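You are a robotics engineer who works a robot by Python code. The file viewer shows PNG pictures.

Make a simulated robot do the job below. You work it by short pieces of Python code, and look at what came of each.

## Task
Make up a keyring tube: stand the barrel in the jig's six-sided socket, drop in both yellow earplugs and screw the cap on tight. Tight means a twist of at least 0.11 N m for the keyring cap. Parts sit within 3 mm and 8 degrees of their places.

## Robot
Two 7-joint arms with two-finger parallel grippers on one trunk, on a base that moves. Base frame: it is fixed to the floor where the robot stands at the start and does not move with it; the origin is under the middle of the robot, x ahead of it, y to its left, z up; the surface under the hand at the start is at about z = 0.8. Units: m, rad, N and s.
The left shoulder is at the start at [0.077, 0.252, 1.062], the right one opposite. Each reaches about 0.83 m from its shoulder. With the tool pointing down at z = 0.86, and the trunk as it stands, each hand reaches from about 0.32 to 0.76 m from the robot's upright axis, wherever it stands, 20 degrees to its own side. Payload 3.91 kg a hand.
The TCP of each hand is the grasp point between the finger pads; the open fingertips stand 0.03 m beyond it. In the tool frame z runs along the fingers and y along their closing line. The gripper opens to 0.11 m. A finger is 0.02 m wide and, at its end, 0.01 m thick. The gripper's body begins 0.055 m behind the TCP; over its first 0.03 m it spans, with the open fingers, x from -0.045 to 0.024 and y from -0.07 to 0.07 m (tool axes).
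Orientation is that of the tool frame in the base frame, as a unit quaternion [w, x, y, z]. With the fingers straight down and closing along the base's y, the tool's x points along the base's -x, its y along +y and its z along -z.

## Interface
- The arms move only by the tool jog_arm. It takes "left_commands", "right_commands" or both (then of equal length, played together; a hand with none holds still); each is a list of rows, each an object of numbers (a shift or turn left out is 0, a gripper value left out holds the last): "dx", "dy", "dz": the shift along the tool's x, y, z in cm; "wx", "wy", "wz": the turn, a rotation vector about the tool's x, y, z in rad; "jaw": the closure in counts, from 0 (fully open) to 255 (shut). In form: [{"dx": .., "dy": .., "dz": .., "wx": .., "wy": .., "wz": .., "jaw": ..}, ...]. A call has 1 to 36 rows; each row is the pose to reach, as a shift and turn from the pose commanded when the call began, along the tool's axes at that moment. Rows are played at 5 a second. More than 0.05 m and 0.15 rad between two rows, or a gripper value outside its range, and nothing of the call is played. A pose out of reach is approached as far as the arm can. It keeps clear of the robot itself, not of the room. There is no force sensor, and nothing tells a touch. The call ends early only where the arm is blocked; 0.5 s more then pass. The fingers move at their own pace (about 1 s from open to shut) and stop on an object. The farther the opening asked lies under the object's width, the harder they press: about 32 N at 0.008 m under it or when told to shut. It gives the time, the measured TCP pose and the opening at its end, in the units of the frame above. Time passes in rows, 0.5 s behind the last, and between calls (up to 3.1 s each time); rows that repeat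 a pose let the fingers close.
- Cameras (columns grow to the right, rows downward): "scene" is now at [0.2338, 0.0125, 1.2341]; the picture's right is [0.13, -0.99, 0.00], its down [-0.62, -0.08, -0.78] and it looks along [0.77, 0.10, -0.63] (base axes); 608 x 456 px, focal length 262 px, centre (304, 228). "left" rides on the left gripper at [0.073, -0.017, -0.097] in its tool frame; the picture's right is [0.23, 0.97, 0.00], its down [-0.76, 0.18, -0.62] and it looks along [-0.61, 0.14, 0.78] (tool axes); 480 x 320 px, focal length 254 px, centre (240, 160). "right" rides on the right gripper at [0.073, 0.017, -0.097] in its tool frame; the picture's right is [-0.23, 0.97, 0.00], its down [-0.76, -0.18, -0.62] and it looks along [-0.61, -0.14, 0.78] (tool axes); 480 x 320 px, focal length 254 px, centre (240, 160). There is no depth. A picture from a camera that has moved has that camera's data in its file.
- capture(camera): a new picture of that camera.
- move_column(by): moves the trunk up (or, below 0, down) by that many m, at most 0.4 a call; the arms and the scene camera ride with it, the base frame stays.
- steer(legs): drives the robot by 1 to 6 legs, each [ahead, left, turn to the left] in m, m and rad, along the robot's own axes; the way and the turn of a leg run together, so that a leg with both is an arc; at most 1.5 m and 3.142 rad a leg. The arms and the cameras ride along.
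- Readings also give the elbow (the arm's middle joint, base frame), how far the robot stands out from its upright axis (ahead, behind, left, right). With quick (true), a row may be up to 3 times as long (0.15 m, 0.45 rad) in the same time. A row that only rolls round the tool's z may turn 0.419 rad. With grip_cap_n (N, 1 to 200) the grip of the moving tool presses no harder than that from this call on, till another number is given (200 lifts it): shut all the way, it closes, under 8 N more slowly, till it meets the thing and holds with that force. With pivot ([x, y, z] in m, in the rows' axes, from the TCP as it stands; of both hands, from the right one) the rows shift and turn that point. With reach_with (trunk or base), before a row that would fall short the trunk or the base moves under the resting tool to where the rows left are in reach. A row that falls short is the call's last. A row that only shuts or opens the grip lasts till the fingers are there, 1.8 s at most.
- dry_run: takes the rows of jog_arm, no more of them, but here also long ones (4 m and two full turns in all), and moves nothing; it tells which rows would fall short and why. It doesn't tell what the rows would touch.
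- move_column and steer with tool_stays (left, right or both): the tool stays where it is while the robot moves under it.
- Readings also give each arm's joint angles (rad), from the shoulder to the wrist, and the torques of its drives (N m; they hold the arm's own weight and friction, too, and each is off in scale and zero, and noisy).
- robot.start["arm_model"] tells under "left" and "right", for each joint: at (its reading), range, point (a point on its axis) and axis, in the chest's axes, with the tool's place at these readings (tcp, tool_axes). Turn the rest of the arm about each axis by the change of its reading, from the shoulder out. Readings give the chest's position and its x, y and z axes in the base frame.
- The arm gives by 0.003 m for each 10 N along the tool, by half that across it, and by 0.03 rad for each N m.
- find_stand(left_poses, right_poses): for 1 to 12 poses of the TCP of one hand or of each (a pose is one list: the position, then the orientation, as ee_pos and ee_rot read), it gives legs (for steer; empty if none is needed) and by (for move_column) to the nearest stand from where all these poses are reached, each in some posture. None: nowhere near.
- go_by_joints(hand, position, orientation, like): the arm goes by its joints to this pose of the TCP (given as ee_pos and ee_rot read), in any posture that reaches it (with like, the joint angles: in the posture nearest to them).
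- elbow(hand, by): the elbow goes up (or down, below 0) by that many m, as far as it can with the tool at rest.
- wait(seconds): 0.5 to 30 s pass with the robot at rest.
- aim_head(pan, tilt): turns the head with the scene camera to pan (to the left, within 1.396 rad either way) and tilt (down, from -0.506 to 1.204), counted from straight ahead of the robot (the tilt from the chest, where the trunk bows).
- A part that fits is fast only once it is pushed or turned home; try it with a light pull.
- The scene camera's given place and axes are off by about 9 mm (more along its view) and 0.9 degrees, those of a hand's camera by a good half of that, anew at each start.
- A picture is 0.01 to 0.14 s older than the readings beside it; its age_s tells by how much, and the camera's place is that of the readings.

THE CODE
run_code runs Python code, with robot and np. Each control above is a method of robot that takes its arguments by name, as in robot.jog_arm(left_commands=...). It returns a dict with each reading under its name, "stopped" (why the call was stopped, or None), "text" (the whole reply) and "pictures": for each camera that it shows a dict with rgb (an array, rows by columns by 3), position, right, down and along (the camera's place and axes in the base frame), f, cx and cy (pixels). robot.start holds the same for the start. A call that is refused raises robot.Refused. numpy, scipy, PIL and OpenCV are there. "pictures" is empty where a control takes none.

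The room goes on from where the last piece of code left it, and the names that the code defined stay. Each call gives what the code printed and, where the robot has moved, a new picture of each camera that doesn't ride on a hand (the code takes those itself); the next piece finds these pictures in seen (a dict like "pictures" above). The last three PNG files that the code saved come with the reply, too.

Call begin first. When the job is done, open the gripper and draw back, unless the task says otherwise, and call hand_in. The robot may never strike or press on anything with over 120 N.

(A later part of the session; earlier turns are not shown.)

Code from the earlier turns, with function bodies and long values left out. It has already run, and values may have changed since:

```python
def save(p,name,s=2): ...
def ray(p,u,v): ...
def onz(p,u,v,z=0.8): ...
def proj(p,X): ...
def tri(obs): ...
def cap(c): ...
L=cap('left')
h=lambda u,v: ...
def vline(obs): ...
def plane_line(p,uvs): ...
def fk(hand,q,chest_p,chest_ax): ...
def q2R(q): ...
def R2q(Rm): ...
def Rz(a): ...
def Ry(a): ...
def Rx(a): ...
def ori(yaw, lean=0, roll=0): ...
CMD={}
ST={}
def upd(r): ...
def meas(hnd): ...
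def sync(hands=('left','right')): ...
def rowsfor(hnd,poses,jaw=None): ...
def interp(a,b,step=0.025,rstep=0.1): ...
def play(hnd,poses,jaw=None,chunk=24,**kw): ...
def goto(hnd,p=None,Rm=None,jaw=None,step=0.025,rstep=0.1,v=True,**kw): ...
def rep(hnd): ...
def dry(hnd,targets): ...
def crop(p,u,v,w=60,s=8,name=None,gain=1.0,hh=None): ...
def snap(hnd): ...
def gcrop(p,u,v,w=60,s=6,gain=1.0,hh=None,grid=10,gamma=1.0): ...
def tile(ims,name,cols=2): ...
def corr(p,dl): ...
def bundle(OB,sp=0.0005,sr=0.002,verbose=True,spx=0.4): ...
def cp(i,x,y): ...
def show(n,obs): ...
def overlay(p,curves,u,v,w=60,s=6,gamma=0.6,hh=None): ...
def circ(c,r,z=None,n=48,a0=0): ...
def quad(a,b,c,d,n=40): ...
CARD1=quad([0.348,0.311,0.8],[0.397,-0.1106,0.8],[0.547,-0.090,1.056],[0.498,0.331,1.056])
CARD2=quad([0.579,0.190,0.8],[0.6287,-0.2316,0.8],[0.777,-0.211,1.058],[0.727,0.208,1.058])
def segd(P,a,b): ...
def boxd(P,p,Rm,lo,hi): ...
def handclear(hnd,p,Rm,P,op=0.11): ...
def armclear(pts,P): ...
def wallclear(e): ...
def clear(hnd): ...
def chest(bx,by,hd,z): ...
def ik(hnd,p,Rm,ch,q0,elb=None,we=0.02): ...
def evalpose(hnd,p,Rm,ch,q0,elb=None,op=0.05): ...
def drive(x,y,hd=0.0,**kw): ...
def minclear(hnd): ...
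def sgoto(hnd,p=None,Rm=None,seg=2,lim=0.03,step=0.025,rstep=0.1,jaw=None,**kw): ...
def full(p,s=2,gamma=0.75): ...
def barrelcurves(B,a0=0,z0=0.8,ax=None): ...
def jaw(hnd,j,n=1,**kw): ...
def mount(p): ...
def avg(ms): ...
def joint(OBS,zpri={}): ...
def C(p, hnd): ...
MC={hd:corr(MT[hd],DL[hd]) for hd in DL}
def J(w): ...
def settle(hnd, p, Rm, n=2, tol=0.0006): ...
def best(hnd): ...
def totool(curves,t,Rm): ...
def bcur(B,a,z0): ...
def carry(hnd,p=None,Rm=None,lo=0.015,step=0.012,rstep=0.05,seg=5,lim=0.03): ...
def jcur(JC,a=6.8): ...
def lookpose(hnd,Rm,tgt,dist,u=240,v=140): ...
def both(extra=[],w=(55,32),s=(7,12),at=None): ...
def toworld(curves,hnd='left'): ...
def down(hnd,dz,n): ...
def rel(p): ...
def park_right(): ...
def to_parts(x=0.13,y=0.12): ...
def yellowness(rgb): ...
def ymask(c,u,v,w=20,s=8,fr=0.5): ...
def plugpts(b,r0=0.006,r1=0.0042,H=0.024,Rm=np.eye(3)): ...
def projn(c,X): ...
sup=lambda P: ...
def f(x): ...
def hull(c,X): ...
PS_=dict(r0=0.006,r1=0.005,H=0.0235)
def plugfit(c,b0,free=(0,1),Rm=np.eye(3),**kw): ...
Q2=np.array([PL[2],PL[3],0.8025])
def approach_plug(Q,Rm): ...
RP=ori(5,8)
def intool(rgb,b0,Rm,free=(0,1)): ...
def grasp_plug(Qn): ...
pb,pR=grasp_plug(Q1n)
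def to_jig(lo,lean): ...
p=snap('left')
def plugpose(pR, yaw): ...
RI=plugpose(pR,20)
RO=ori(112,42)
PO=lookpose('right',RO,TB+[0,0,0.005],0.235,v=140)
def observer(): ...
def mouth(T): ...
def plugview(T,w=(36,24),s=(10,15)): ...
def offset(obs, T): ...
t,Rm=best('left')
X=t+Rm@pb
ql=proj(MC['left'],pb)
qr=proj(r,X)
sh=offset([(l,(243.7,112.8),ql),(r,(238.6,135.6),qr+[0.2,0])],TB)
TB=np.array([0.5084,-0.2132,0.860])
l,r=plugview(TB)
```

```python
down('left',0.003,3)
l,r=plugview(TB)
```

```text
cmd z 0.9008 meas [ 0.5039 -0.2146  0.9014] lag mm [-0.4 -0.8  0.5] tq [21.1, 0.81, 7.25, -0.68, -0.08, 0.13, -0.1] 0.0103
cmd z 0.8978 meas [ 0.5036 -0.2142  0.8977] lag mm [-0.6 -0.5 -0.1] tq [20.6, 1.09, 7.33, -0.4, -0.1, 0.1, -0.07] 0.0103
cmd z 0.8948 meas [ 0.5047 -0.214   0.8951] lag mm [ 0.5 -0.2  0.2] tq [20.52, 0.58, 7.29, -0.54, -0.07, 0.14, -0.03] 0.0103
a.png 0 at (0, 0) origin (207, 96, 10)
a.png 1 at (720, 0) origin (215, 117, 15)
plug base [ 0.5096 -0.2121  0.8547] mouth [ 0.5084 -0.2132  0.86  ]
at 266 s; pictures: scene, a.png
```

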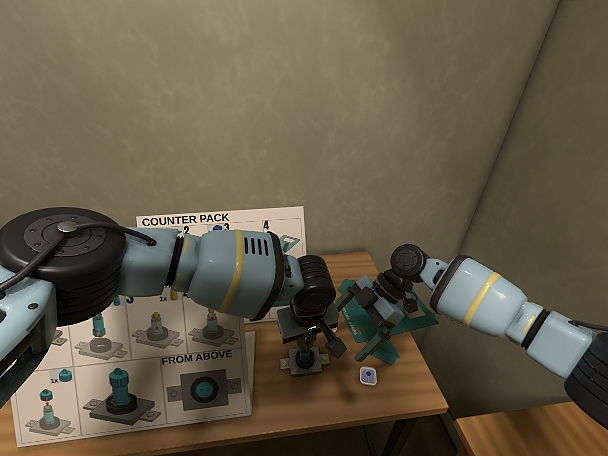

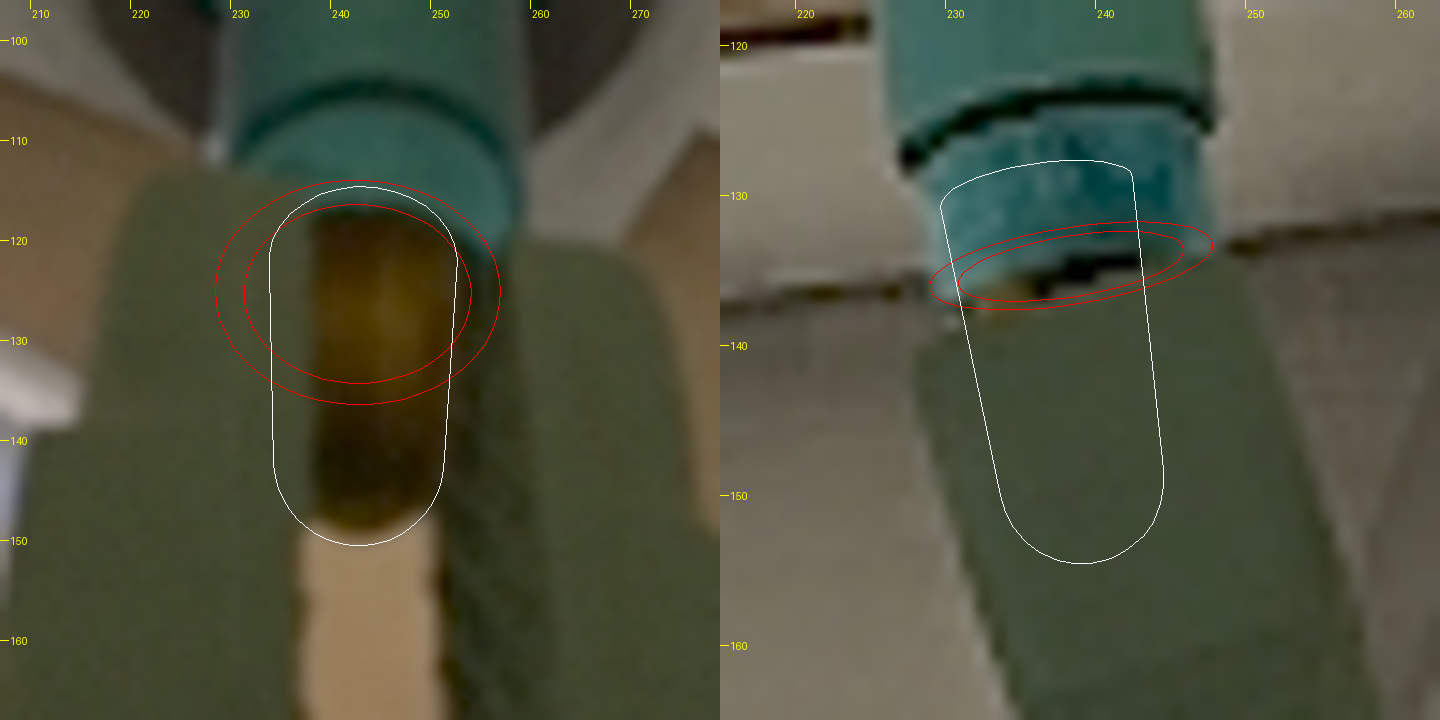

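```python
down('left',0.001,1)
jaw('left',J(0.018));upd(robot.wait(seconds=1))
l,r=plugview(TB)
jaw('left',J(0.05))
sgoto('left',CMD['left'][0]+[0,0,0.04],step=0.01,seg=4)
# look straight down the bore
def borelook():
    Rm=ori(20,-12);cam=TB+[0,0,0.165];P=cam-Rm@MC['left']['position'];return P,Rm
P,Rm=borelook();print(P,proj(MC['left'],Rm.T@(TB-P)),[handclear('left',P,Rm,K,0.05) for K in (CARD1,CARD2)])
r=C(dict(cap('right'),tcp=meas('right')),'right');l=C(snap('left'),'left')
tile([gcrop(l,*proj(l,TB),w=36,s=10,gamma=0.6),gcrop(r,*proj(r,TB-[0,0,0.02]),w=45,s=8,gamma=0.6)],'b.png')
```

```text
cmd z 0.8938 meas [ 0.5035 -0.2145  0.8942] lag mm [-0.8 -0.8  0.4] tq [20.58, 0.47, 7.29, -0.71, -0.08, 0.13, -0.08] 0.0103
a.png 0 at (0, 0) origin (207, 99, 10)
a.png 1 at (720, 0) origin (215, 117, 15)
plug base [ 0.5084 -0.2127  0.8539] mouth [ 0.5084 -0.2132  0.86  ]
left pos [ 0.5051 -0.2139  0.935 ] err mm [ 0.9 -0.2  1.2] rot err [-0.   0.1 -0.4] open 0.0495 elbow [0.3738, 0.0412, 1.2419] q [2.042, 0.101, -2.014, 1.473, 1.618, -1.18, 1.695]
card1 body 0.039; card2 fing 0.137; wall 0.534 base [0.0002, -0.2195, 0.004] chest [0.0245, -0.2174, 1.2117]
[ 0.5544 -0.1733  0.9099] [224.2539  31.5077] [{'fing': np.float64(0.05560300864650813), 'body': np.float64(0.0114436785432032), 'cam': np.float64(0.05639580568016113), 'wrist': np.float64(0.029313745627804734)}, {'fing': np.float64(0.08431552637004044), 'body': np.float64(0.07439354692079687), 'cam': np.float64(0.16433254697871816), 'wrist': np.float64(0.10206248770809473)}]
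b.png 0 at (0, 0) origin (208, 56, 10)
b.png 1 at (720, 0) origin (190, 69, 8)
at 272 s; pictures: scene, a.png, b.png
```

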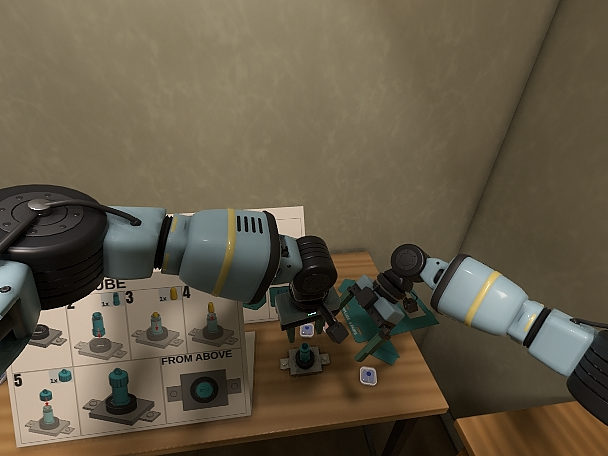

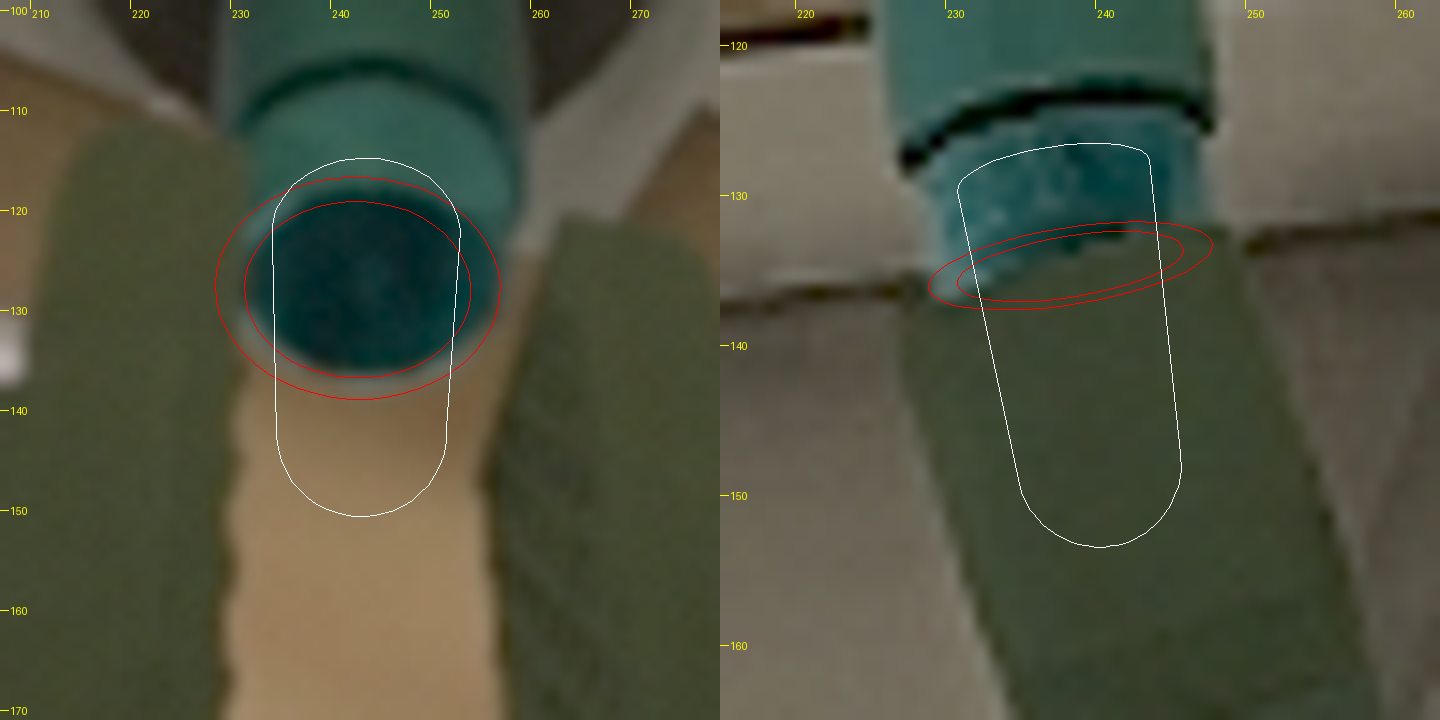

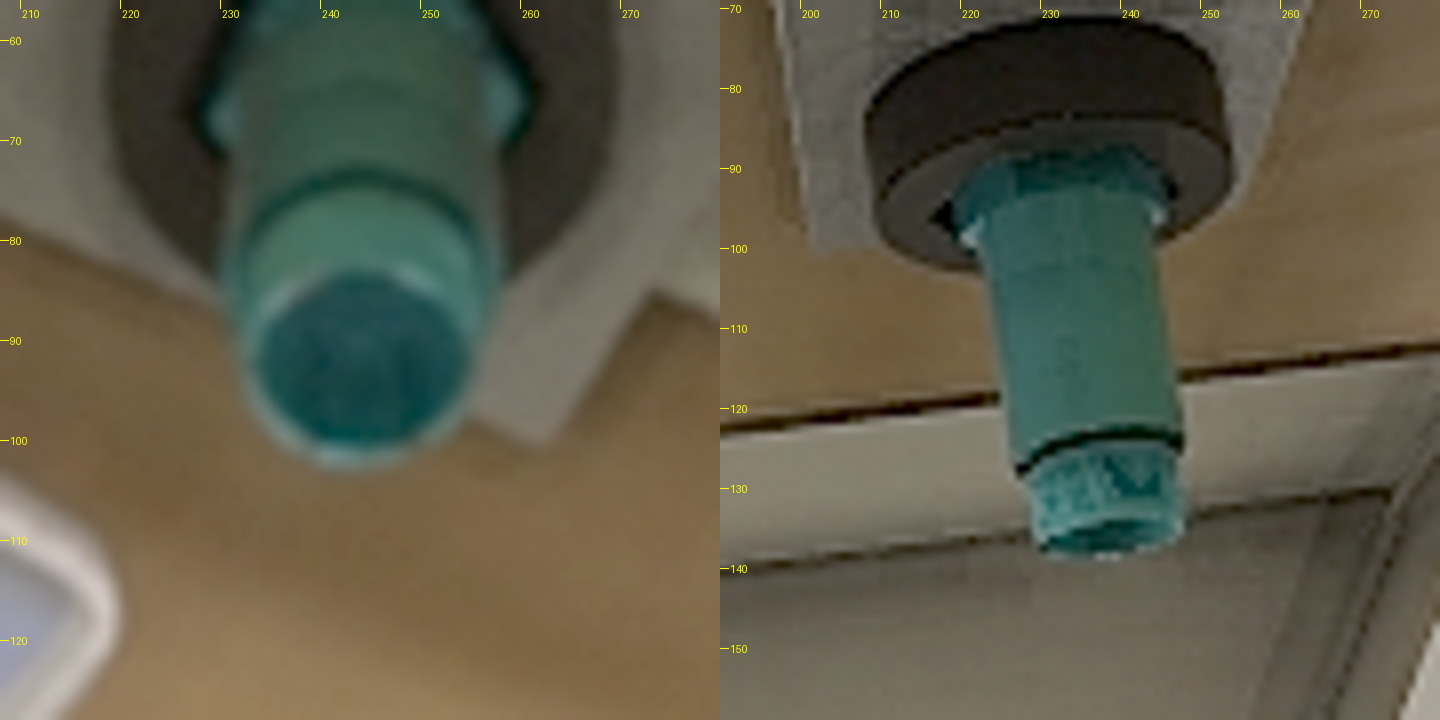

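```python
sgoto('left',[0.49,-0.23,1.18],ori(10,10),seg=4)
sgoto('left',rel([0.55,0.25,1.19]),ori(-20,10),seg=6)
def borelook():
    Rm=ori(-15,-10);P=TB+[0,0,0.165]-Rm@MC['right']['position']
    goto('right',CMD['right'][0]+[-0.01,-0.03,0.07],ori(90,25),v=False)
    sgoto('right',P+[-0.02,-0.05,0.04],ori(20,0),seg=4)
    sgoto('right',P,Rm,seg=4)
    c=C(snap('right'),'right');gcrop(c,*proj(c,TB),w=30,s=12,gamma=0.5).save('a.png');return c
c=borelook()
```

```text
left pos [ 0.4878 -0.2312  1.1801] err mm [-2.2 -1.2  0.1] rot err [ 0.1 -0.2  0. ] open 0.0495 elbow [0.3379, 0.0483, 1.3577] q [2.423, 0.126, -1.744, 1.443, 1.911, -1.52, 1.438]
card1 fing 0.146; card2 fing 0.282; wall 0.525 base [0.0003, -0.2196, 0.004] chest [0.0265, -0.219, 1.2076]
left pos [0.5507 0.0334 1.1924] err mm [1.4 0.8 2.4] rot err [-0.2  0.  -0.1] open 0.0495 elbow [0.2866, 0.2337, 1.3152] q [2.314, 0.73, -1.695, 1.501, 1.806, -1.592, 0.417]
card1 fing 0.105; card2 fing 0.194; wall 0.331 base [0.0003, -0.2196, 0.004] chest [0.0223, -0.2178, 1.2134]
right pos [ 0.5372 -0.2913  0.9535] err mm [ 1.1  0.2 -1.1] rot err [-0.1 -0.2  0. ] open 0.11 elbow [0.3635, -0.5493, 1.1503] q [1.735, 0.33, -1.501, 1.408, 1.408, -1.559, 0.731]
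card1 body 0.118; card2 fing 0.143; wall 1.125 base [0.0002, -0.2196, 0.004] chest [0.0251, -0.2192, 1.2097]
right pos [ 0.5572 -0.2429  0.9124] err mm [ 1.1 -1.4 -2.2] rot err [ 0.2 -0.1  0.1] open 0.11 elbow [0.3691, -0.4678, 1.1242] q [1.655, 0.087, -1.442, 0.963, 1.466, -1.587, 1.127]
card1 body 0.085; card2 fing 0.075; wall 1.045 base [0.0003, -0.2195, 0.004] chest [0.0256, -0.2189, 1.2097]
at 291 s; pictures: scene, a.png
```

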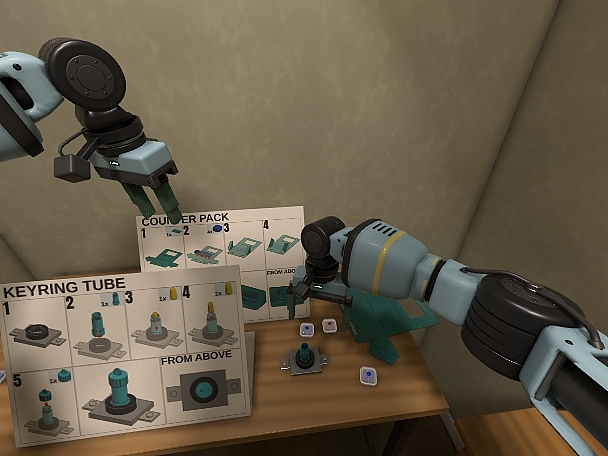

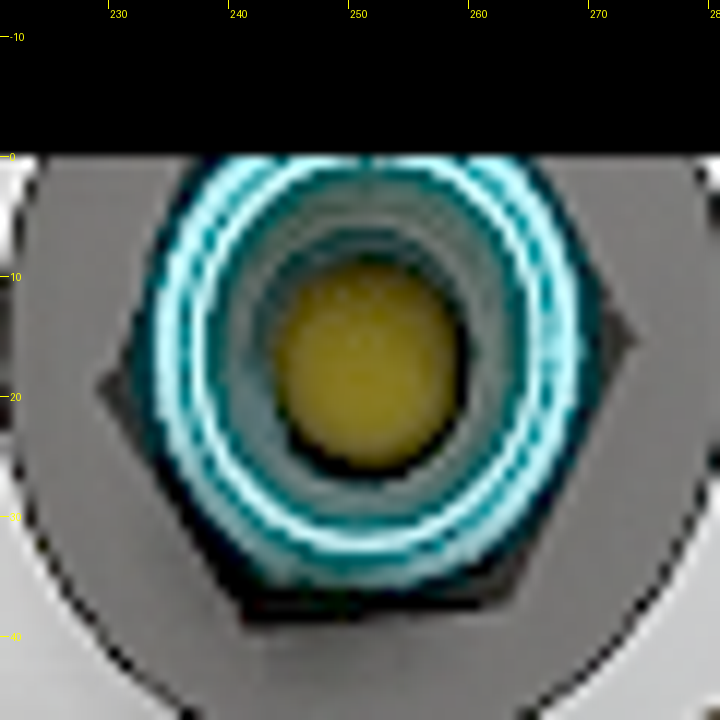

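```python
sgoto('right',CMD['right'][0]+[-0.03,-0.07,0.08],ori(15,0),seg=4)
goto('right',rel([0.33,-0.27,1.2]),ori(60,5))
def to_parts2(x=0.135,y=0.12):
    sgoto('left',rel([0.57,0.14,1.18]),ori(-15,10),seg=6)
    print(ST['stands out']);drive(x,y);clear('left');clear('right')
to_parts2()
sgoto('left',[0.72,0.32,1.15],ori(0,8),seg=4)
sgoto('left',[0.745,0.365,0.93],ori(5,8),seg=3)
Q2n=approach_plug(Q2,RP)
```

```text
right pos [ 0.5271 -0.3103  0.994 ] err mm [ 1.   1.2 -0.6] rot err [ 0.  -0.1  0.1] open 0.11 elbow [0.3611, -0.5684, 1.1658] q [1.768, 0.4, -1.442, 1.504, 1.443, -1.639, 0.834]
card1 body 0.139; card2 fing 0.174; wall 1.147 base [0.0002, -0.2196, 0.004] chest [0.0241, -0.2195, 1.2102]
right pos [ 0.3316 -0.4864  1.199 ] err mm [ 0.3  1.9 -1. ] rot err [-0.1 -0.2  0. ] open 0.11 elbow [0.2136, -0.7561, 1.254] q [2.093, 1.108, -1.126, 2.236, 2.03, -1.899, 0.199]
left pos [ 0.5703 -0.0792  1.1806] err mm [ 0.7 -1.9  0.6] rot err [ 0.2  0.1 -0.3] open 0.0495 elbow [0.3287, 0.1503, 1.3264] q [2.295, 0.445, -1.712, 1.367, 1.813, -1.543, 0.637]
card1 fing 0.094; card2 fing 0.185; wall 0.42 base [0.0003, -0.2196, 0.004] chest [0.0229, -0.2188, 1.213]
[0.608, 0.28, 0.441, 0.61]
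base [0.1387, 0.127, 0.004] None [0.608, 0.28, 0.442, 0.61]
card1 fing 0.201; card2 fing 0.098; wall 0.093 base [0.1387, 0.127, 0.004] chest [0.1589, 0.1242, 1.2134]
card1 fing 0.134; card2 fing 0.258; wall 0.986 base [0.1387, 0.127, 0.004] chest [0.1589, 0.1242, 1.2134]
left pos [0.7204 0.3183 1.1473] err mm [ 0.4 -1.7 -2.7] rot err [ 0.1 -0.   0. ] open 0.0495 elbow [0.4627, 0.5205, 1.3078] q [2.251, 0.525, -1.756, 1.356, 1.768, -1.541, 0.806]
card1 cam 0.194; card2 fing 0.091; wall 0.068 base [0.1387, 0.1271, 0.003] chest [0.1587, 0.1243, 1.2135]
left pos [0.7447 0.3639 0.9288] err mm [-0.3 -1.1 -1.2] rot err [ 0.1 -0.   0.1] open 0.0495 elbow [0.4727, 0.5282, 1.2053] q [1.904, 0.557, -1.887, 1.279, 1.566, -1.183, 0.827]
card1 fore 0.117; card2 body 0.082; wall 0.059 base [0.1388, 0.1271, 0.003] chest [0.1588, 0.1245, 1.2137]
left pos [0.7577 0.375  0.8771] err mm [-1.8 -0.6 -1.6] rot err [0.1 0.1 0.1] open 0.0311 elbow [0.4772, 0.514, 1.1713] q [1.815, 0.503, -1.904, 1.127, 1.569, -1.103, 0.742]
card1 elbow 0.098; card2 body 0.097; wall 0.076 base [0.1387, 0.1271, 0.003] chest [0.1586, 0.1242, 1.212]
refit [0.7645 0.3762 0.8025] 0.38170429267914696
left pos [0.7616 0.3754 0.8442] err mm [ 0.3 -1.1 -0.8] rot err [ 0.1 -0.   0.1] open 0.0311 elbow [0.4784, 0.505, 1.1518] q [1.745, 0.468, -1.895, 1.045, 1.553, -1.058, 0.71]
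card1 elbow 0.081; card2 body 0.105; wall 0.087 base [0.1387, 0.1271, 0.003] chest [0.1585, 0.1241, 1.212]
settled err mm [ 1.9 -0.9 -0.4] deg [ 0.1 -0.   0.1]
refit [0.7644 0.3755 0.8025] 0.34618964012296954 in tool [0.0016 0.0003 0.031 ]
at 314 s; pictures: scene, a.png
```

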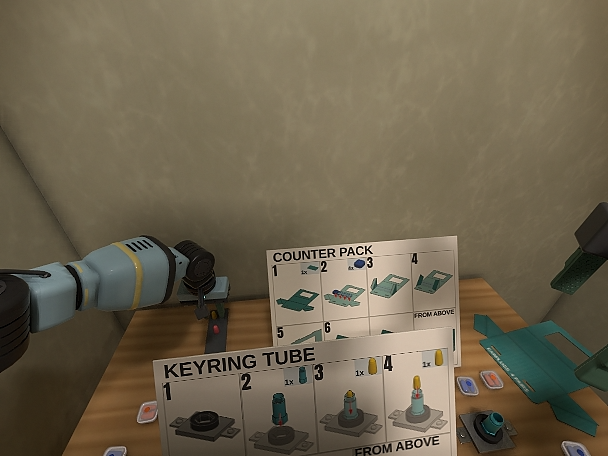

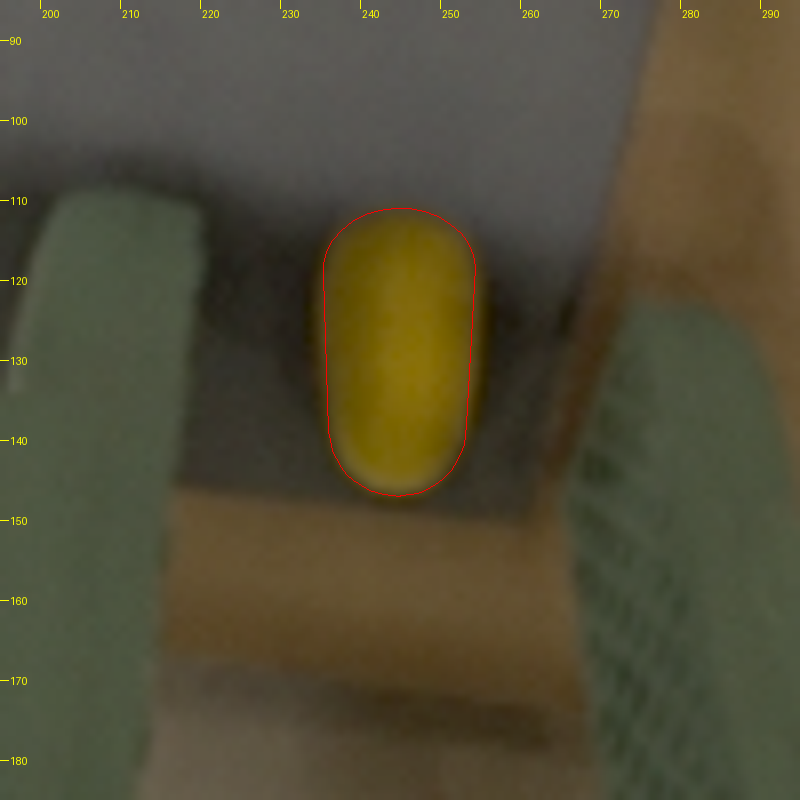

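```python
pb,pR=grasp_plug(Q2n)
```

```text
before [0.003  0.0002 0.0409] 0.3551329107616334
0.016
0.0104
0.0104
left pos [0.7619 0.3749 0.849 ] err mm [ 0.  -0.6 -1.3] rot err [ 0.1 -0.1  0.2] open 0.0104 elbow [0.4833, 0.5028, 1.1566] q [1.761, 0.464, -1.918, 1.049, 1.576, -1.052, 0.71]
0.0104
a.png 0 at (0, 0) origin (205, 95, 9)
a.png 1 at (720, 0) origin (205, 95, 9)
at 319 s; pictures: scene, a.png
```

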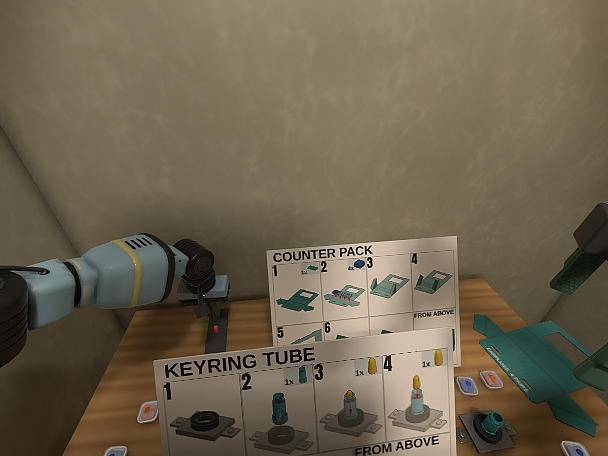

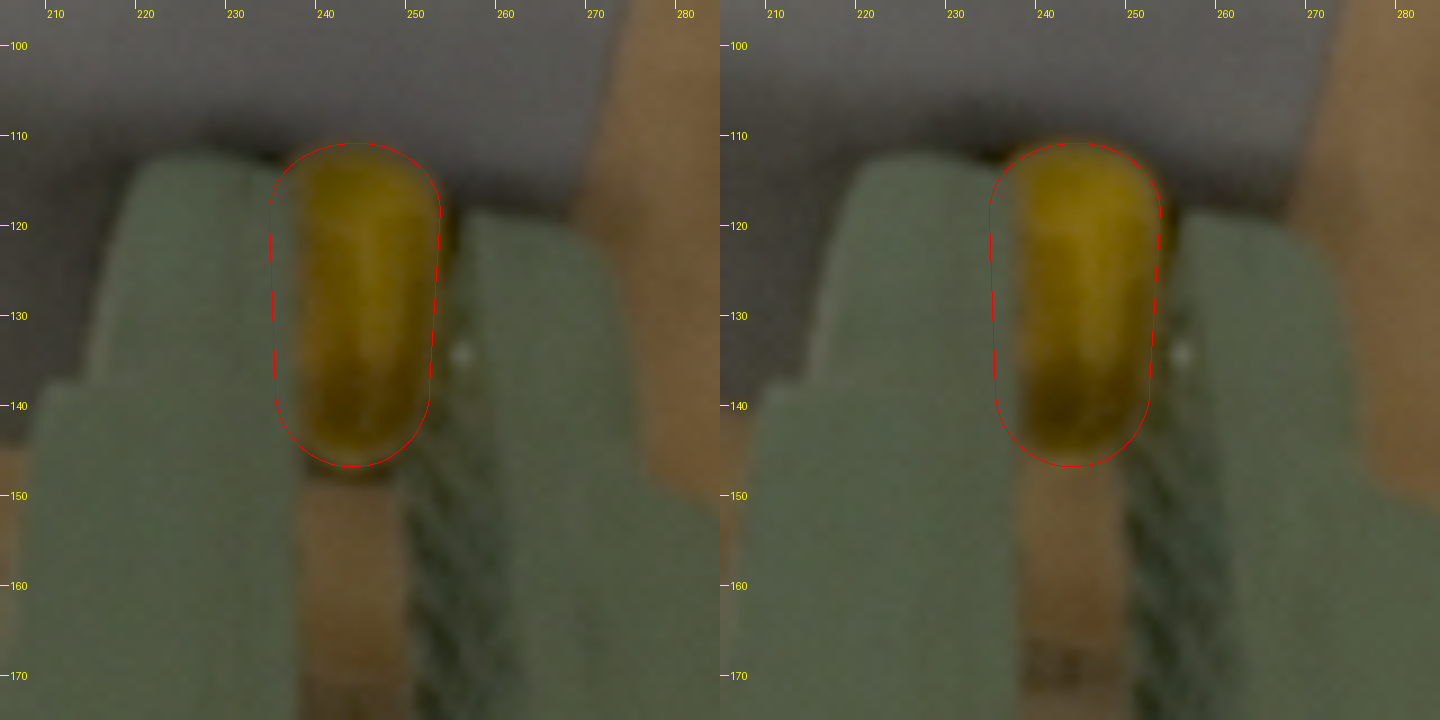

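```python
carry('left',CMD['left'][0]+[0,0,0.04],lo=0.0095,step=0.008)
carry('left',[0.73,0.335,1.0],ori(0,8),lo=0.0095)
carry('left',[0.72,0.31,1.17],ori(0,8),lo=0.0095,step=0.015)
to_jig(0.0095,8)
RI=plugpose(pR,20)
carry('left',TB+[0,0,0.05]-RI@pb,RI,lo=0.0095,step=0.015,seg=4)
off=CMD['left'][0]-best('left')[0]
carry('left',TB+[0,0,0.010]-RI@pb+off,RI,lo=0.0095,step=0.008,seg=5)
observer()
l,r=plugview(TB)
```

```text
left pos [0.7606 0.3746 0.8891] err mm [-1.3 -0.9 -1.2] rot err [ 0.1 -0.1  0.2] open 0.0104 elbow [0.4808, 0.5168, 1.1758] q [1.826, 0.504, -1.894, 1.127, 1.576, -1.119, 0.735]
card1 elbow 0.104; card2 body 0.095; wall 0.074 base [0.1387, 0.1271, 0.003] chest [0.1575, 0.1259, 1.2147]
left pos [0.7306 0.335  0.9998] err mm [ 0.6  0.  -0.2] rot err [ 0. -0.  0.] open 0.0104 elbow [0.4722, 0.5313, 1.2431] q [2.044, 0.56, -1.869, 1.398, 1.628, -1.281, 0.826]
card1 cam 0.107; card2 body 0.055; wall 0.058 base [0.1387, 0.1271, 0.003] chest [0.1598, 0.1253, 1.2117]
left pos [0.7201 0.3088 1.1694] err mm [ 0.1 -1.2 -0.6] rot err [-0.   0.1 -0. ] open 0.0104 elbow [0.461, 0.5113, 1.3144] q [2.286, 0.494, -1.751, 1.321, 1.799, -1.569, 0.803]
card1 cam 0.213; card2 fing 0.114; wall 0.077 base [0.1387, 0.1271, 0.003] chest [0.16, 0.1255, 1.2117]
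left pos [0.679  0.1973 1.1803] err mm [-1.  -2.7  0.3] rot err [-0.   0.1 -0. ] open 0.0104 elbow [0.4755, 0.4478, 1.3378] q [2.313, 0.302, -1.721, 1.372, 1.847, -1.562, 1.044]
card1 fing 0.18; card2 fing 0.1; wall 0.141 base [0.1387, 0.1271, 0.004] chest [0.1582, 0.1242, 1.2145]
base [-0.003, -0.2221, -0.001] None [0.579, 0.28, 0.394, 0.61]
0.0104
left pos [ 0.5009 -0.2304  1.1508] err mm [ 0.9 -0.4  0.8] rot err [ 0.3 -0.1 -0.2] open 0.0104 elbow [0.3422, 0.04, 1.3388] q [2.299, 0.115, -1.744, 1.379, 1.852, -1.539, 1.569]
card1 fing 0.138; card2 fing 0.254; wall 0.534 base [-0.003, -0.2223, -0.001] chest [0.0164, -0.2217, 1.2148]
left pos [ 0.5059 -0.2143  0.9532] err mm [ 0.  -0.1  2.3] rot err [ 0.1 -0.1  0.2] open 0.0104 elbow [0.3698, 0.0474, 1.2383] q [2.019, 0.129, -1.953, 1.457, 1.599, -1.241, 1.676]
card1 body 0.041; card2 fing 0.149; wall 0.532 base [-0.0031, -0.2222, -0.001] chest [0.0172, -0.2225, 1.2142]
left pos [ 0.5066 -0.2128  0.9107] err mm [0.1 0.7 2. ] rot err [ 0.1 -0.1  0.1] open 0.0104 elbow [0.3701, 0.0394, 1.2159] q [1.957, 0.106, -2.002, 1.419, 1.555, -1.18, 1.681]
card1 body 0.039; card2 fing 0.127; wall 0.539 base [-0.0031, -0.2222, -0.001] chest [0.0175, -0.2225, 1.2139]
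right pos [ 0.5361 -0.317   0.8949] err mm [ 1.9 -0.6 -1.9] rot err [-0.2 -0.1 -0.1] open 0.11 elbow [0.3194, -0.5898, 1.0776] q [1.422, 0.438, -1.246, 1.108, 1.871, -1.347, -1.452]
a.png 0 at (0, 0) origin (207, 78, 10)
a.png 1 at (720, 0) origin (218, 120, 15)
plug base [ 0.5091 -0.2122  0.8693] mouth [ 0.5084 -0.2132  0.86  ]
at 350 s; pictures: scene, a.png
```

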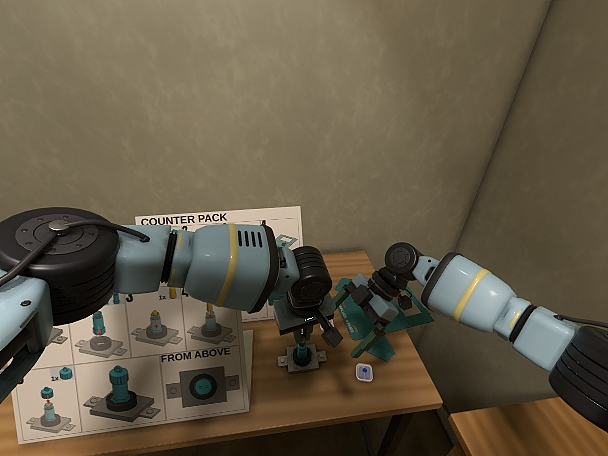

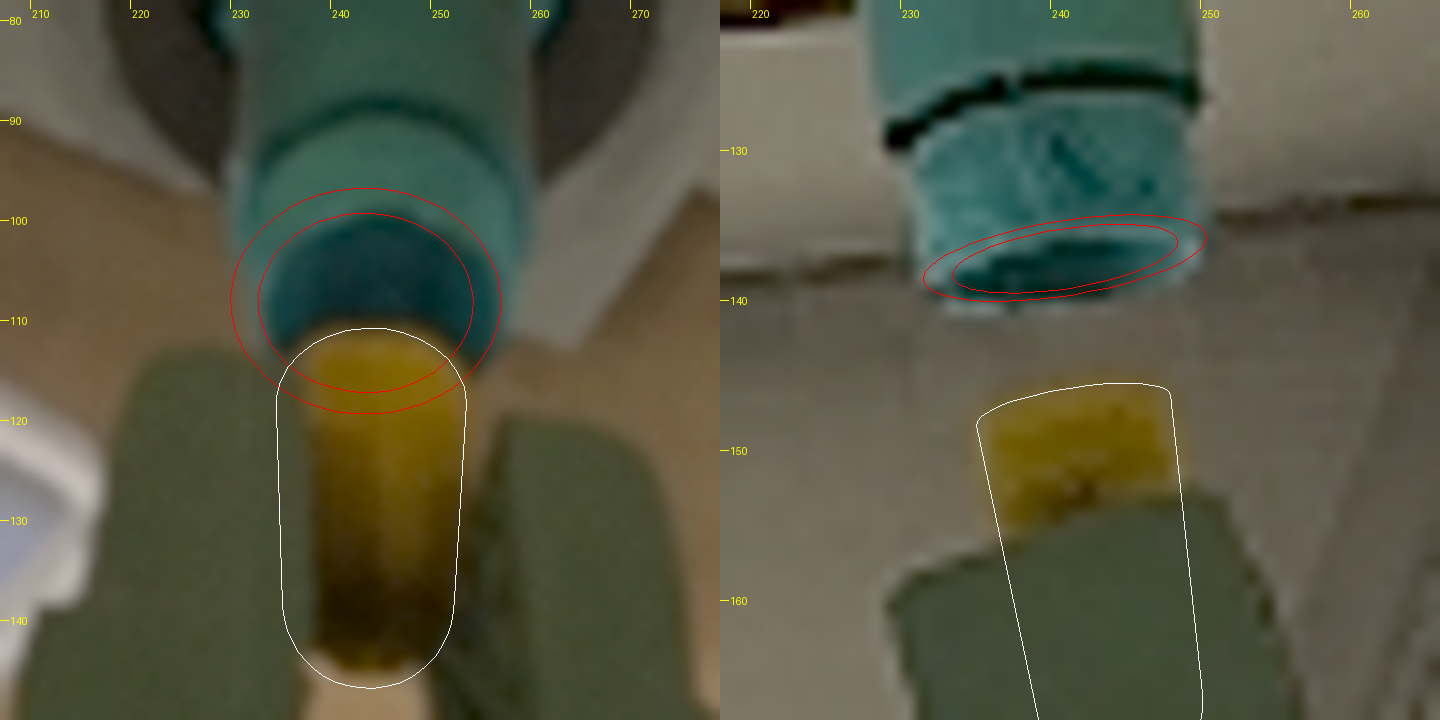

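```python
t,Rm=best('left');X=t+Rm@pb
ql=proj(MC['left'],pb);qr=proj(r,X);print(ql,qr,proj(l,TB),proj(r,TB))
sh=offset([(l,(244.6,109.0),ql),(r,(240.6,137.9),qr+[0.1,0])],TB)
goto('left',CMD['left'][0]+sh+[0,0,-0.006],step=0.004)
l,r=plugview(TB)
```

```text
[244.4381 118.776 ] [241.5559 147.3557] [243.5721 108.5613] [241.0161 137.3008]
shift mm [-0.3413 -0.1952] per camera [0.024  0.3797]
left pos [ 0.5073 -0.2136  0.9037] err mm [1.1 0.1 1. ] rot err [0.2 0.  0.1] open 0.0104 elbow [0.3733, 0.0368, 1.2114] q [1.937, 0.103, -2.007, 1.408, 1.545, -1.171, 1.681]
a.png 0 at (0, 0) origin (208, 85, 10)
a.png 1 at (720, 0) origin (218, 120, 15)
plug base [ 0.509  -0.2126  0.8631] mouth [ 0.5084 -0.2132  0.86  ]
at 351 s; pictures: scene, a.png
```

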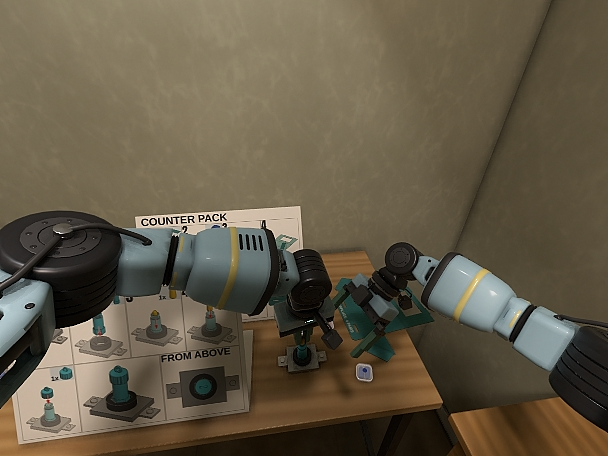

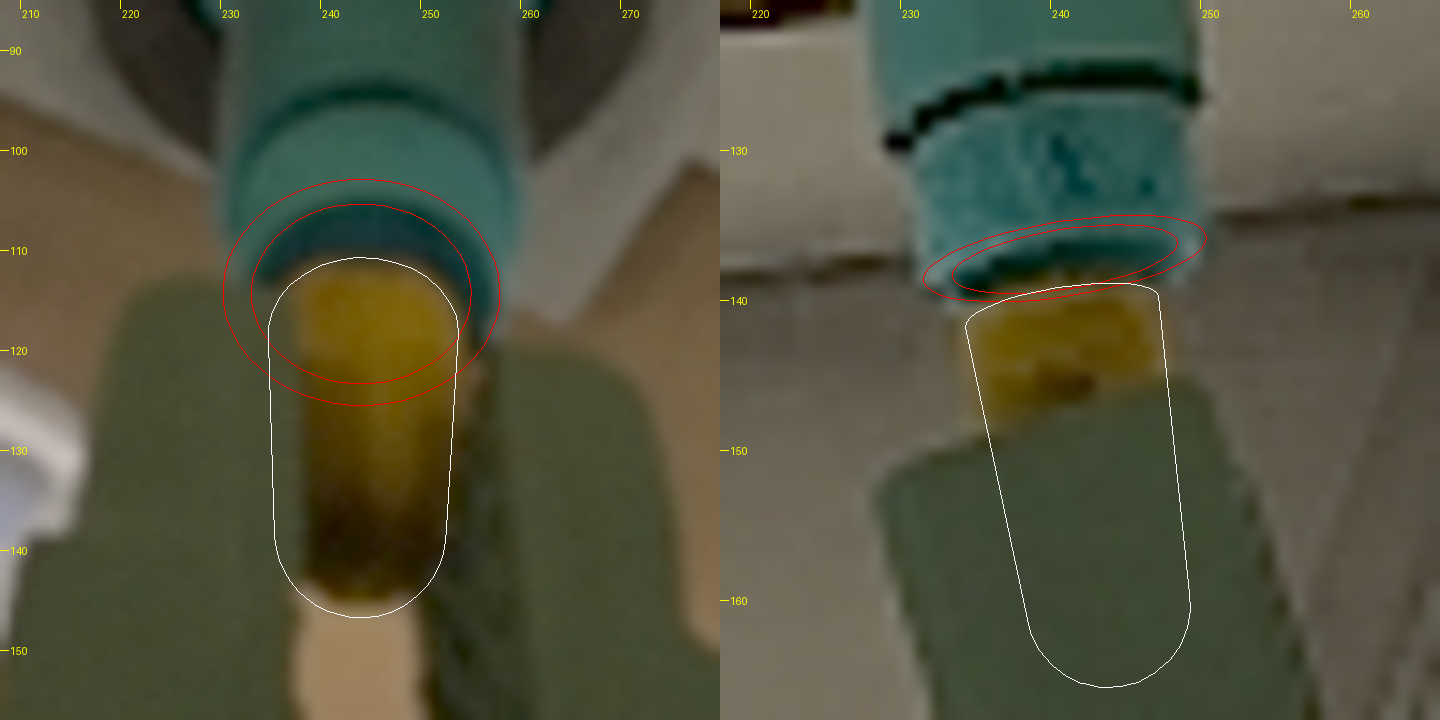

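```python
down('left',0.0028,3)
l,r=plugview(TB)
```

```text
cmd z 0.8999 meas [ 0.5064 -0.2147  0.9005] lag mm [ 0.2 -1.   0.5] tq [20.68, 0.59, 7.42, -0.41, -0.07, 0.1, -0.07] 0.0104
cmd z 0.8971 meas [ 0.507 -0.214  0.898] lag mm [ 0.8 -0.3  0.8] tq [20.76, 0.56, 7.46, -0.42, -0.1, 0.11, -0.06] 0.0104
cmd z 0.8943 meas [ 0.5063 -0.2139  0.8951] lag mm [ 0.1 -0.2  0.8] tq [21.2, 0.82, 7.23, -0.44, -0.12, 0.09, -0.07] 0.0104
a.png 0 at (0, 0) origin (208, 94, 10)
a.png 1 at (720, 0) origin (218, 120, 15)
plug base [ 0.509  -0.2128  0.8543] mouth [ 0.5084 -0.2132  0.86  ]
at 354 s; pictures: scene, a.png
```

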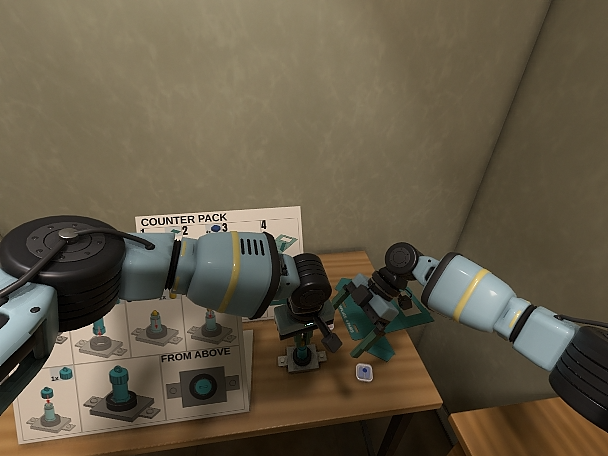

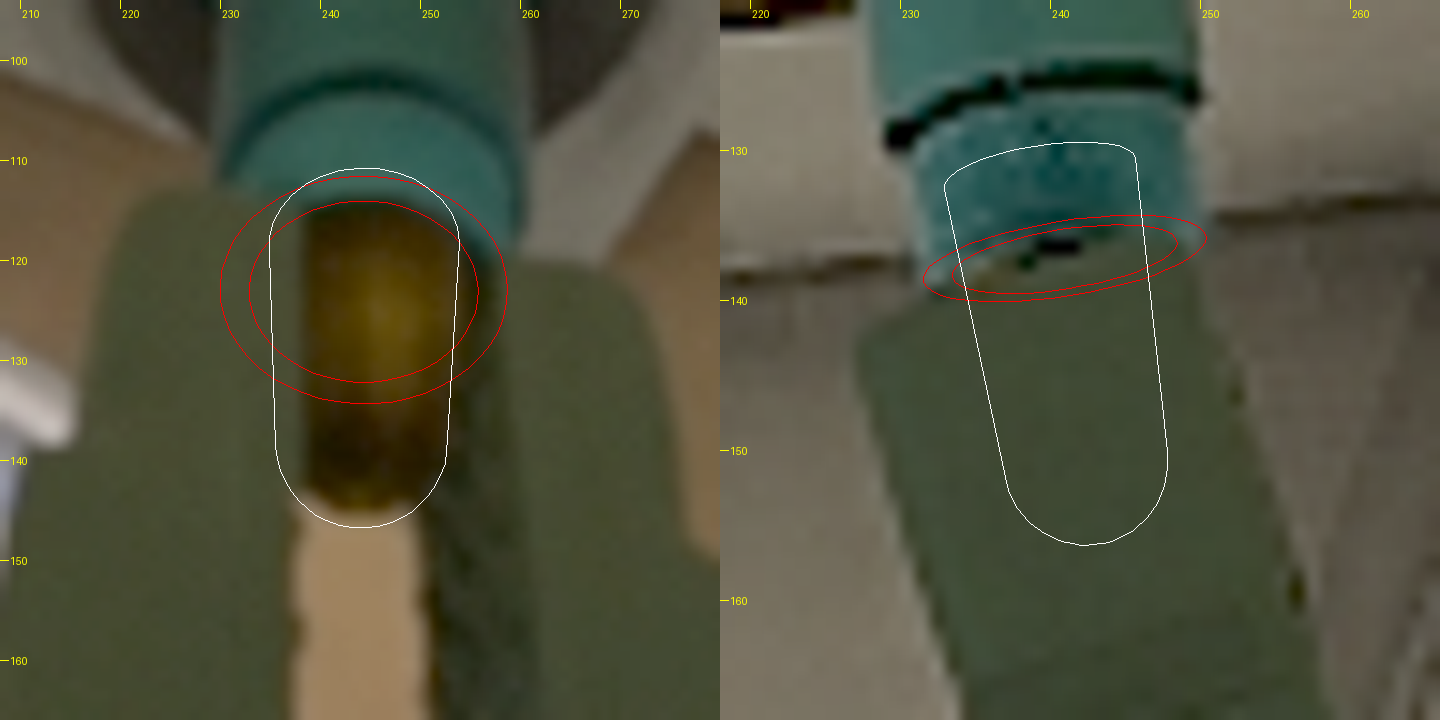

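```python
down('left',0.0008,1)
jaw('left',J(0.018));upd(robot.wait(seconds=1))
jaw('left',J(0.05))
sgoto('left',CMD['left'][0]+[0,0,0.03],step=0.01,seg=4)
l=C(snap('left'),'left');r=C(dict(cap('right'),tcp=meas('right')),'right')
tile([gcrop(l,*proj(l,TB),w=36,s=10,gamma=0.6),gcrop(r,*proj(r,TB-[0,0,0.01]),w=30,s=12,gamma=0.6)],'b.png')
```

```text
cmd z 0.8935 meas [ 0.5064 -0.2138  0.8952] lag mm [ 0.2 -0.1  1.6] tq [20.71, 0.67, 7.32, -0.51, -0.09, 0.12, -0.08] 0.0104
left pos [ 0.5076 -0.2145  0.9241] err mm [ 1.4 -0.8  0.6] rot err [0.2 0.  0.1] open 0.0493 elbow [0.3682, 0.0434, 1.2255] q [1.983, 0.112, -1.995, 1.435, 1.574, -1.192, 1.681]
card1 body 0.04; card2 fing 0.129; wall 0.537 base [-0.0031, -0.2222, -0.001] chest [0.0161, -0.2228, 1.214]
b.png 0 at (0, 0) origin (209, 61, 10)
b.png 1 at (720, 0) origin (209, 97, 12)
at 359 s; pictures: scene, b.png
```

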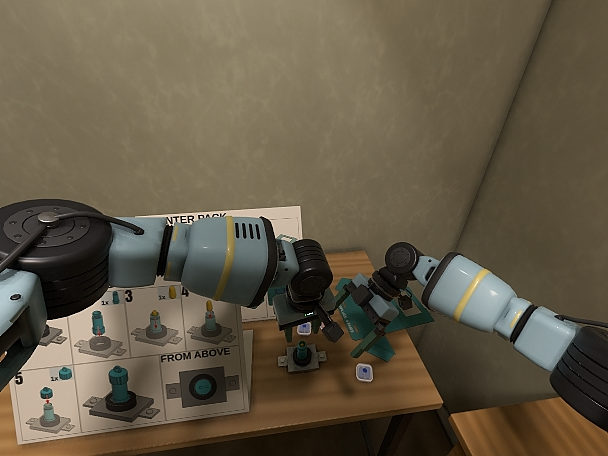

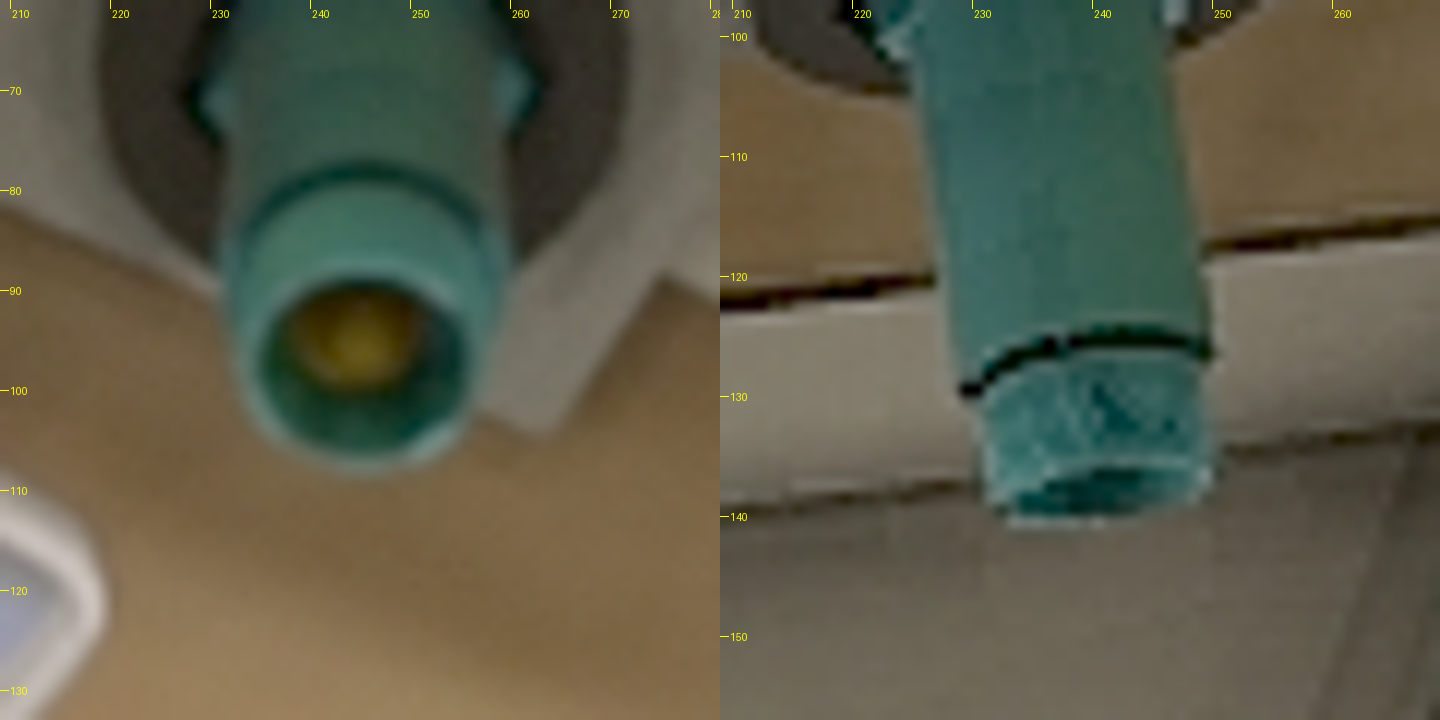

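```python
park_right()
sgoto('left',[0.49,-0.23,1.18],ori(10,10),seg=4)
sgoto('left',rel([0.55,0.25,1.19]),ori(-40,10),seg=6)
Lc=C(L,'left');CP=onz(Lc,463/2,244/2,0.81);print(CP,onz(C(L1,'left'),466/2,163/2,0.81))
print('card',onz(Lc,*h(426,60)),onz(Lc,*h(420,293)))
for bx,by in [(-0.08,0.05),(-0.1,0.1),(-0.05,0.1),(-0.1,0.0)]:
  for yaw,lean in [(-83,18),(-83,25),(-95,20)]:
    Rm=ori(yaw,lean);print(bx,by,yaw,lean,end=' ');evalpose('left',CP-[0,0,0.004]-Rm@[0,0,0.0315],Rm,chest(bx,by,0,1.21),ST['left_joint angles'],np.array([0.2,0.6,1.25]),op=0.045)
```

```text
right pos [ 0.3243 -0.4919  1.1998] err mm [-2.3  0.6 -0.2] rot err [-0.4 -0.2 -0.2] open 0.11 elbow [0.2036, -0.7614, 1.2531] q [2.077, 1.101, -1.126, 2.231, 2.019, -1.901, 0.199]
left pos [ 0.4897 -0.2307  1.18  ] err mm [-0.3 -0.7  0. ] rot err [-0.1  0.3  0. ] open 0.0493 elbow [0.3367, 0.0492, 1.353] q [2.342, 0.141, -1.709, 1.424, 1.859, -1.546, 1.428]
card1 fing 0.145; card2 fing 0.281; wall 0.523 base [-0.0031, -0.2222, -0.001] chest [0.016, -0.22, 1.2147]
left pos [0.5477 0.028  1.1904] err mm [0.6 0.8 0.4] rot err [ 0.  -0.2 -0. ] open 0.0493 elbow [0.2855, 0.231, 1.3045] q [2.274, 0.735, -1.641, 1.464, 1.824, -1.611, 0.051]
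card1 fing 0.103; card2 fing 0.19; wall 0.335 base [-0.0031, -0.2222, -0.001] chest [0.0171, -0.222, 1.2133]
[0.4683 0.3617 0.81  ] [0.4699 0.3622 0.81  ]
card [0.3426 0.3099 0.8   ] [0.5317 0.3354 0.8   ]
-0.08 0.05 -83 18 err 0.0001 [('body', np.float64(0.019)), ('body', np.float64(0.18))] wall 0.052 elbow [0.21 0.51 1.18] q [ 1.82  0.73 -2.2   1.21  2.18 -0.84 -1.27]
-0.08 0.05 -83 25 err 0.0001 [('body', np.float64(0.031)), ('fing', np.float64(0.181))] wall 0.047 elbow [0.21 0.51 1.18] q [ 1.81  0.74 -2.24  1.17  2.41 -0.82 -1.47]
-0.08 0.05 -95 20 err 0.0001 [('body', np.float64(0.035)), ('body', np.float64(0.171))] wall 0.062 elbow [0.22 0.5  1.17] q [ 1.79  0.69 -2.17  1.1   2.27 -0.95 -1.56]
-0.1 0.1 -83 18 err 0.0001 [('body', np.float64(0.019)), ('body', np.float64(0.18))] wall 0.038 elbow [0.22 0.52 1.18] q [ 1.82  0.6  -2.22  1.15  2.22 -0.83 -1.21]
-0.1 0.1 -83 25 err 0.0001 [('body', np.float64(0.031)), ('fing', np.float64(0.181))] wall 0.031 elbow [0.21 0.53 1.18] q [ 1.81  0.62 -2.26  1.12  2.45 -0.79 -1.41]
-0.1 0.1 -95 20 err 0.0001 [('body', np.float64(0.035)), ('body', np.float64(0.171))] wall 0.049 elbow [0.22 0.51 1.17] q [ 1.79  0.57 -2.2   1.04  2.32 -0.93 -1.51]
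-0.05 0.1 -83 18 err 0.0000 [('body', np.float64(0.019)), ('body', np.float64(0.18))] wall 0.006 elbow [0.24 0.56 1.2 ] q [ 1.87  0.73 -2.25  1.43  2.05 -0.74 -1.03]
-0.05 0.1 -83 25 err 0.0000 [('body', np.float64(0.031)), ('fing', np.float64(0.181))] wall -0.002 elbow [0.24 0.56 1.19] q [ 1.87  0.75 -2.29  1.4   2.29 -0.68 -1.26]
-0.05 0.1 -95 20 err 0.0000 [('body', np.float64(0.035)), ('body', np.float64(0.171))] wall 0.012 elbow [0.25 0.55 1.19] q [ 1.84  0.7  -2.22  1.34  2.18 -0.82 -1.36]
-0.1 0.0 -83 18 err 0.0001 [('body', np.float64(0.019)), ('body', np.float64(0.18))] wall 0.102 elbow [0.19 0.45 1.17] q [ 1.76  0.72 -2.15  0.99  2.27 -0.96 -1.46]
-0.1 0.0 -83 25 err 0.0001 [('body', np.float64(0.031)), ('fing', np.float64(0.181))] wall 0.101 elbow [0.19 0.45 1.16] q [ 1.74  0.72 -2.18  0.92  2.48 -0.97 -1.64]
-0.1 0.0 -95 20 err 0.0002 [('body', np.float64(0.035)), ('body', np.float64(0.171))] wall 0.118 elbow [0.2  0.44 1.16] q [ 1.71  0.67 -2.11  0.85  2.34 -1.08 -1.75]
at 370 s; pictures: scene
```

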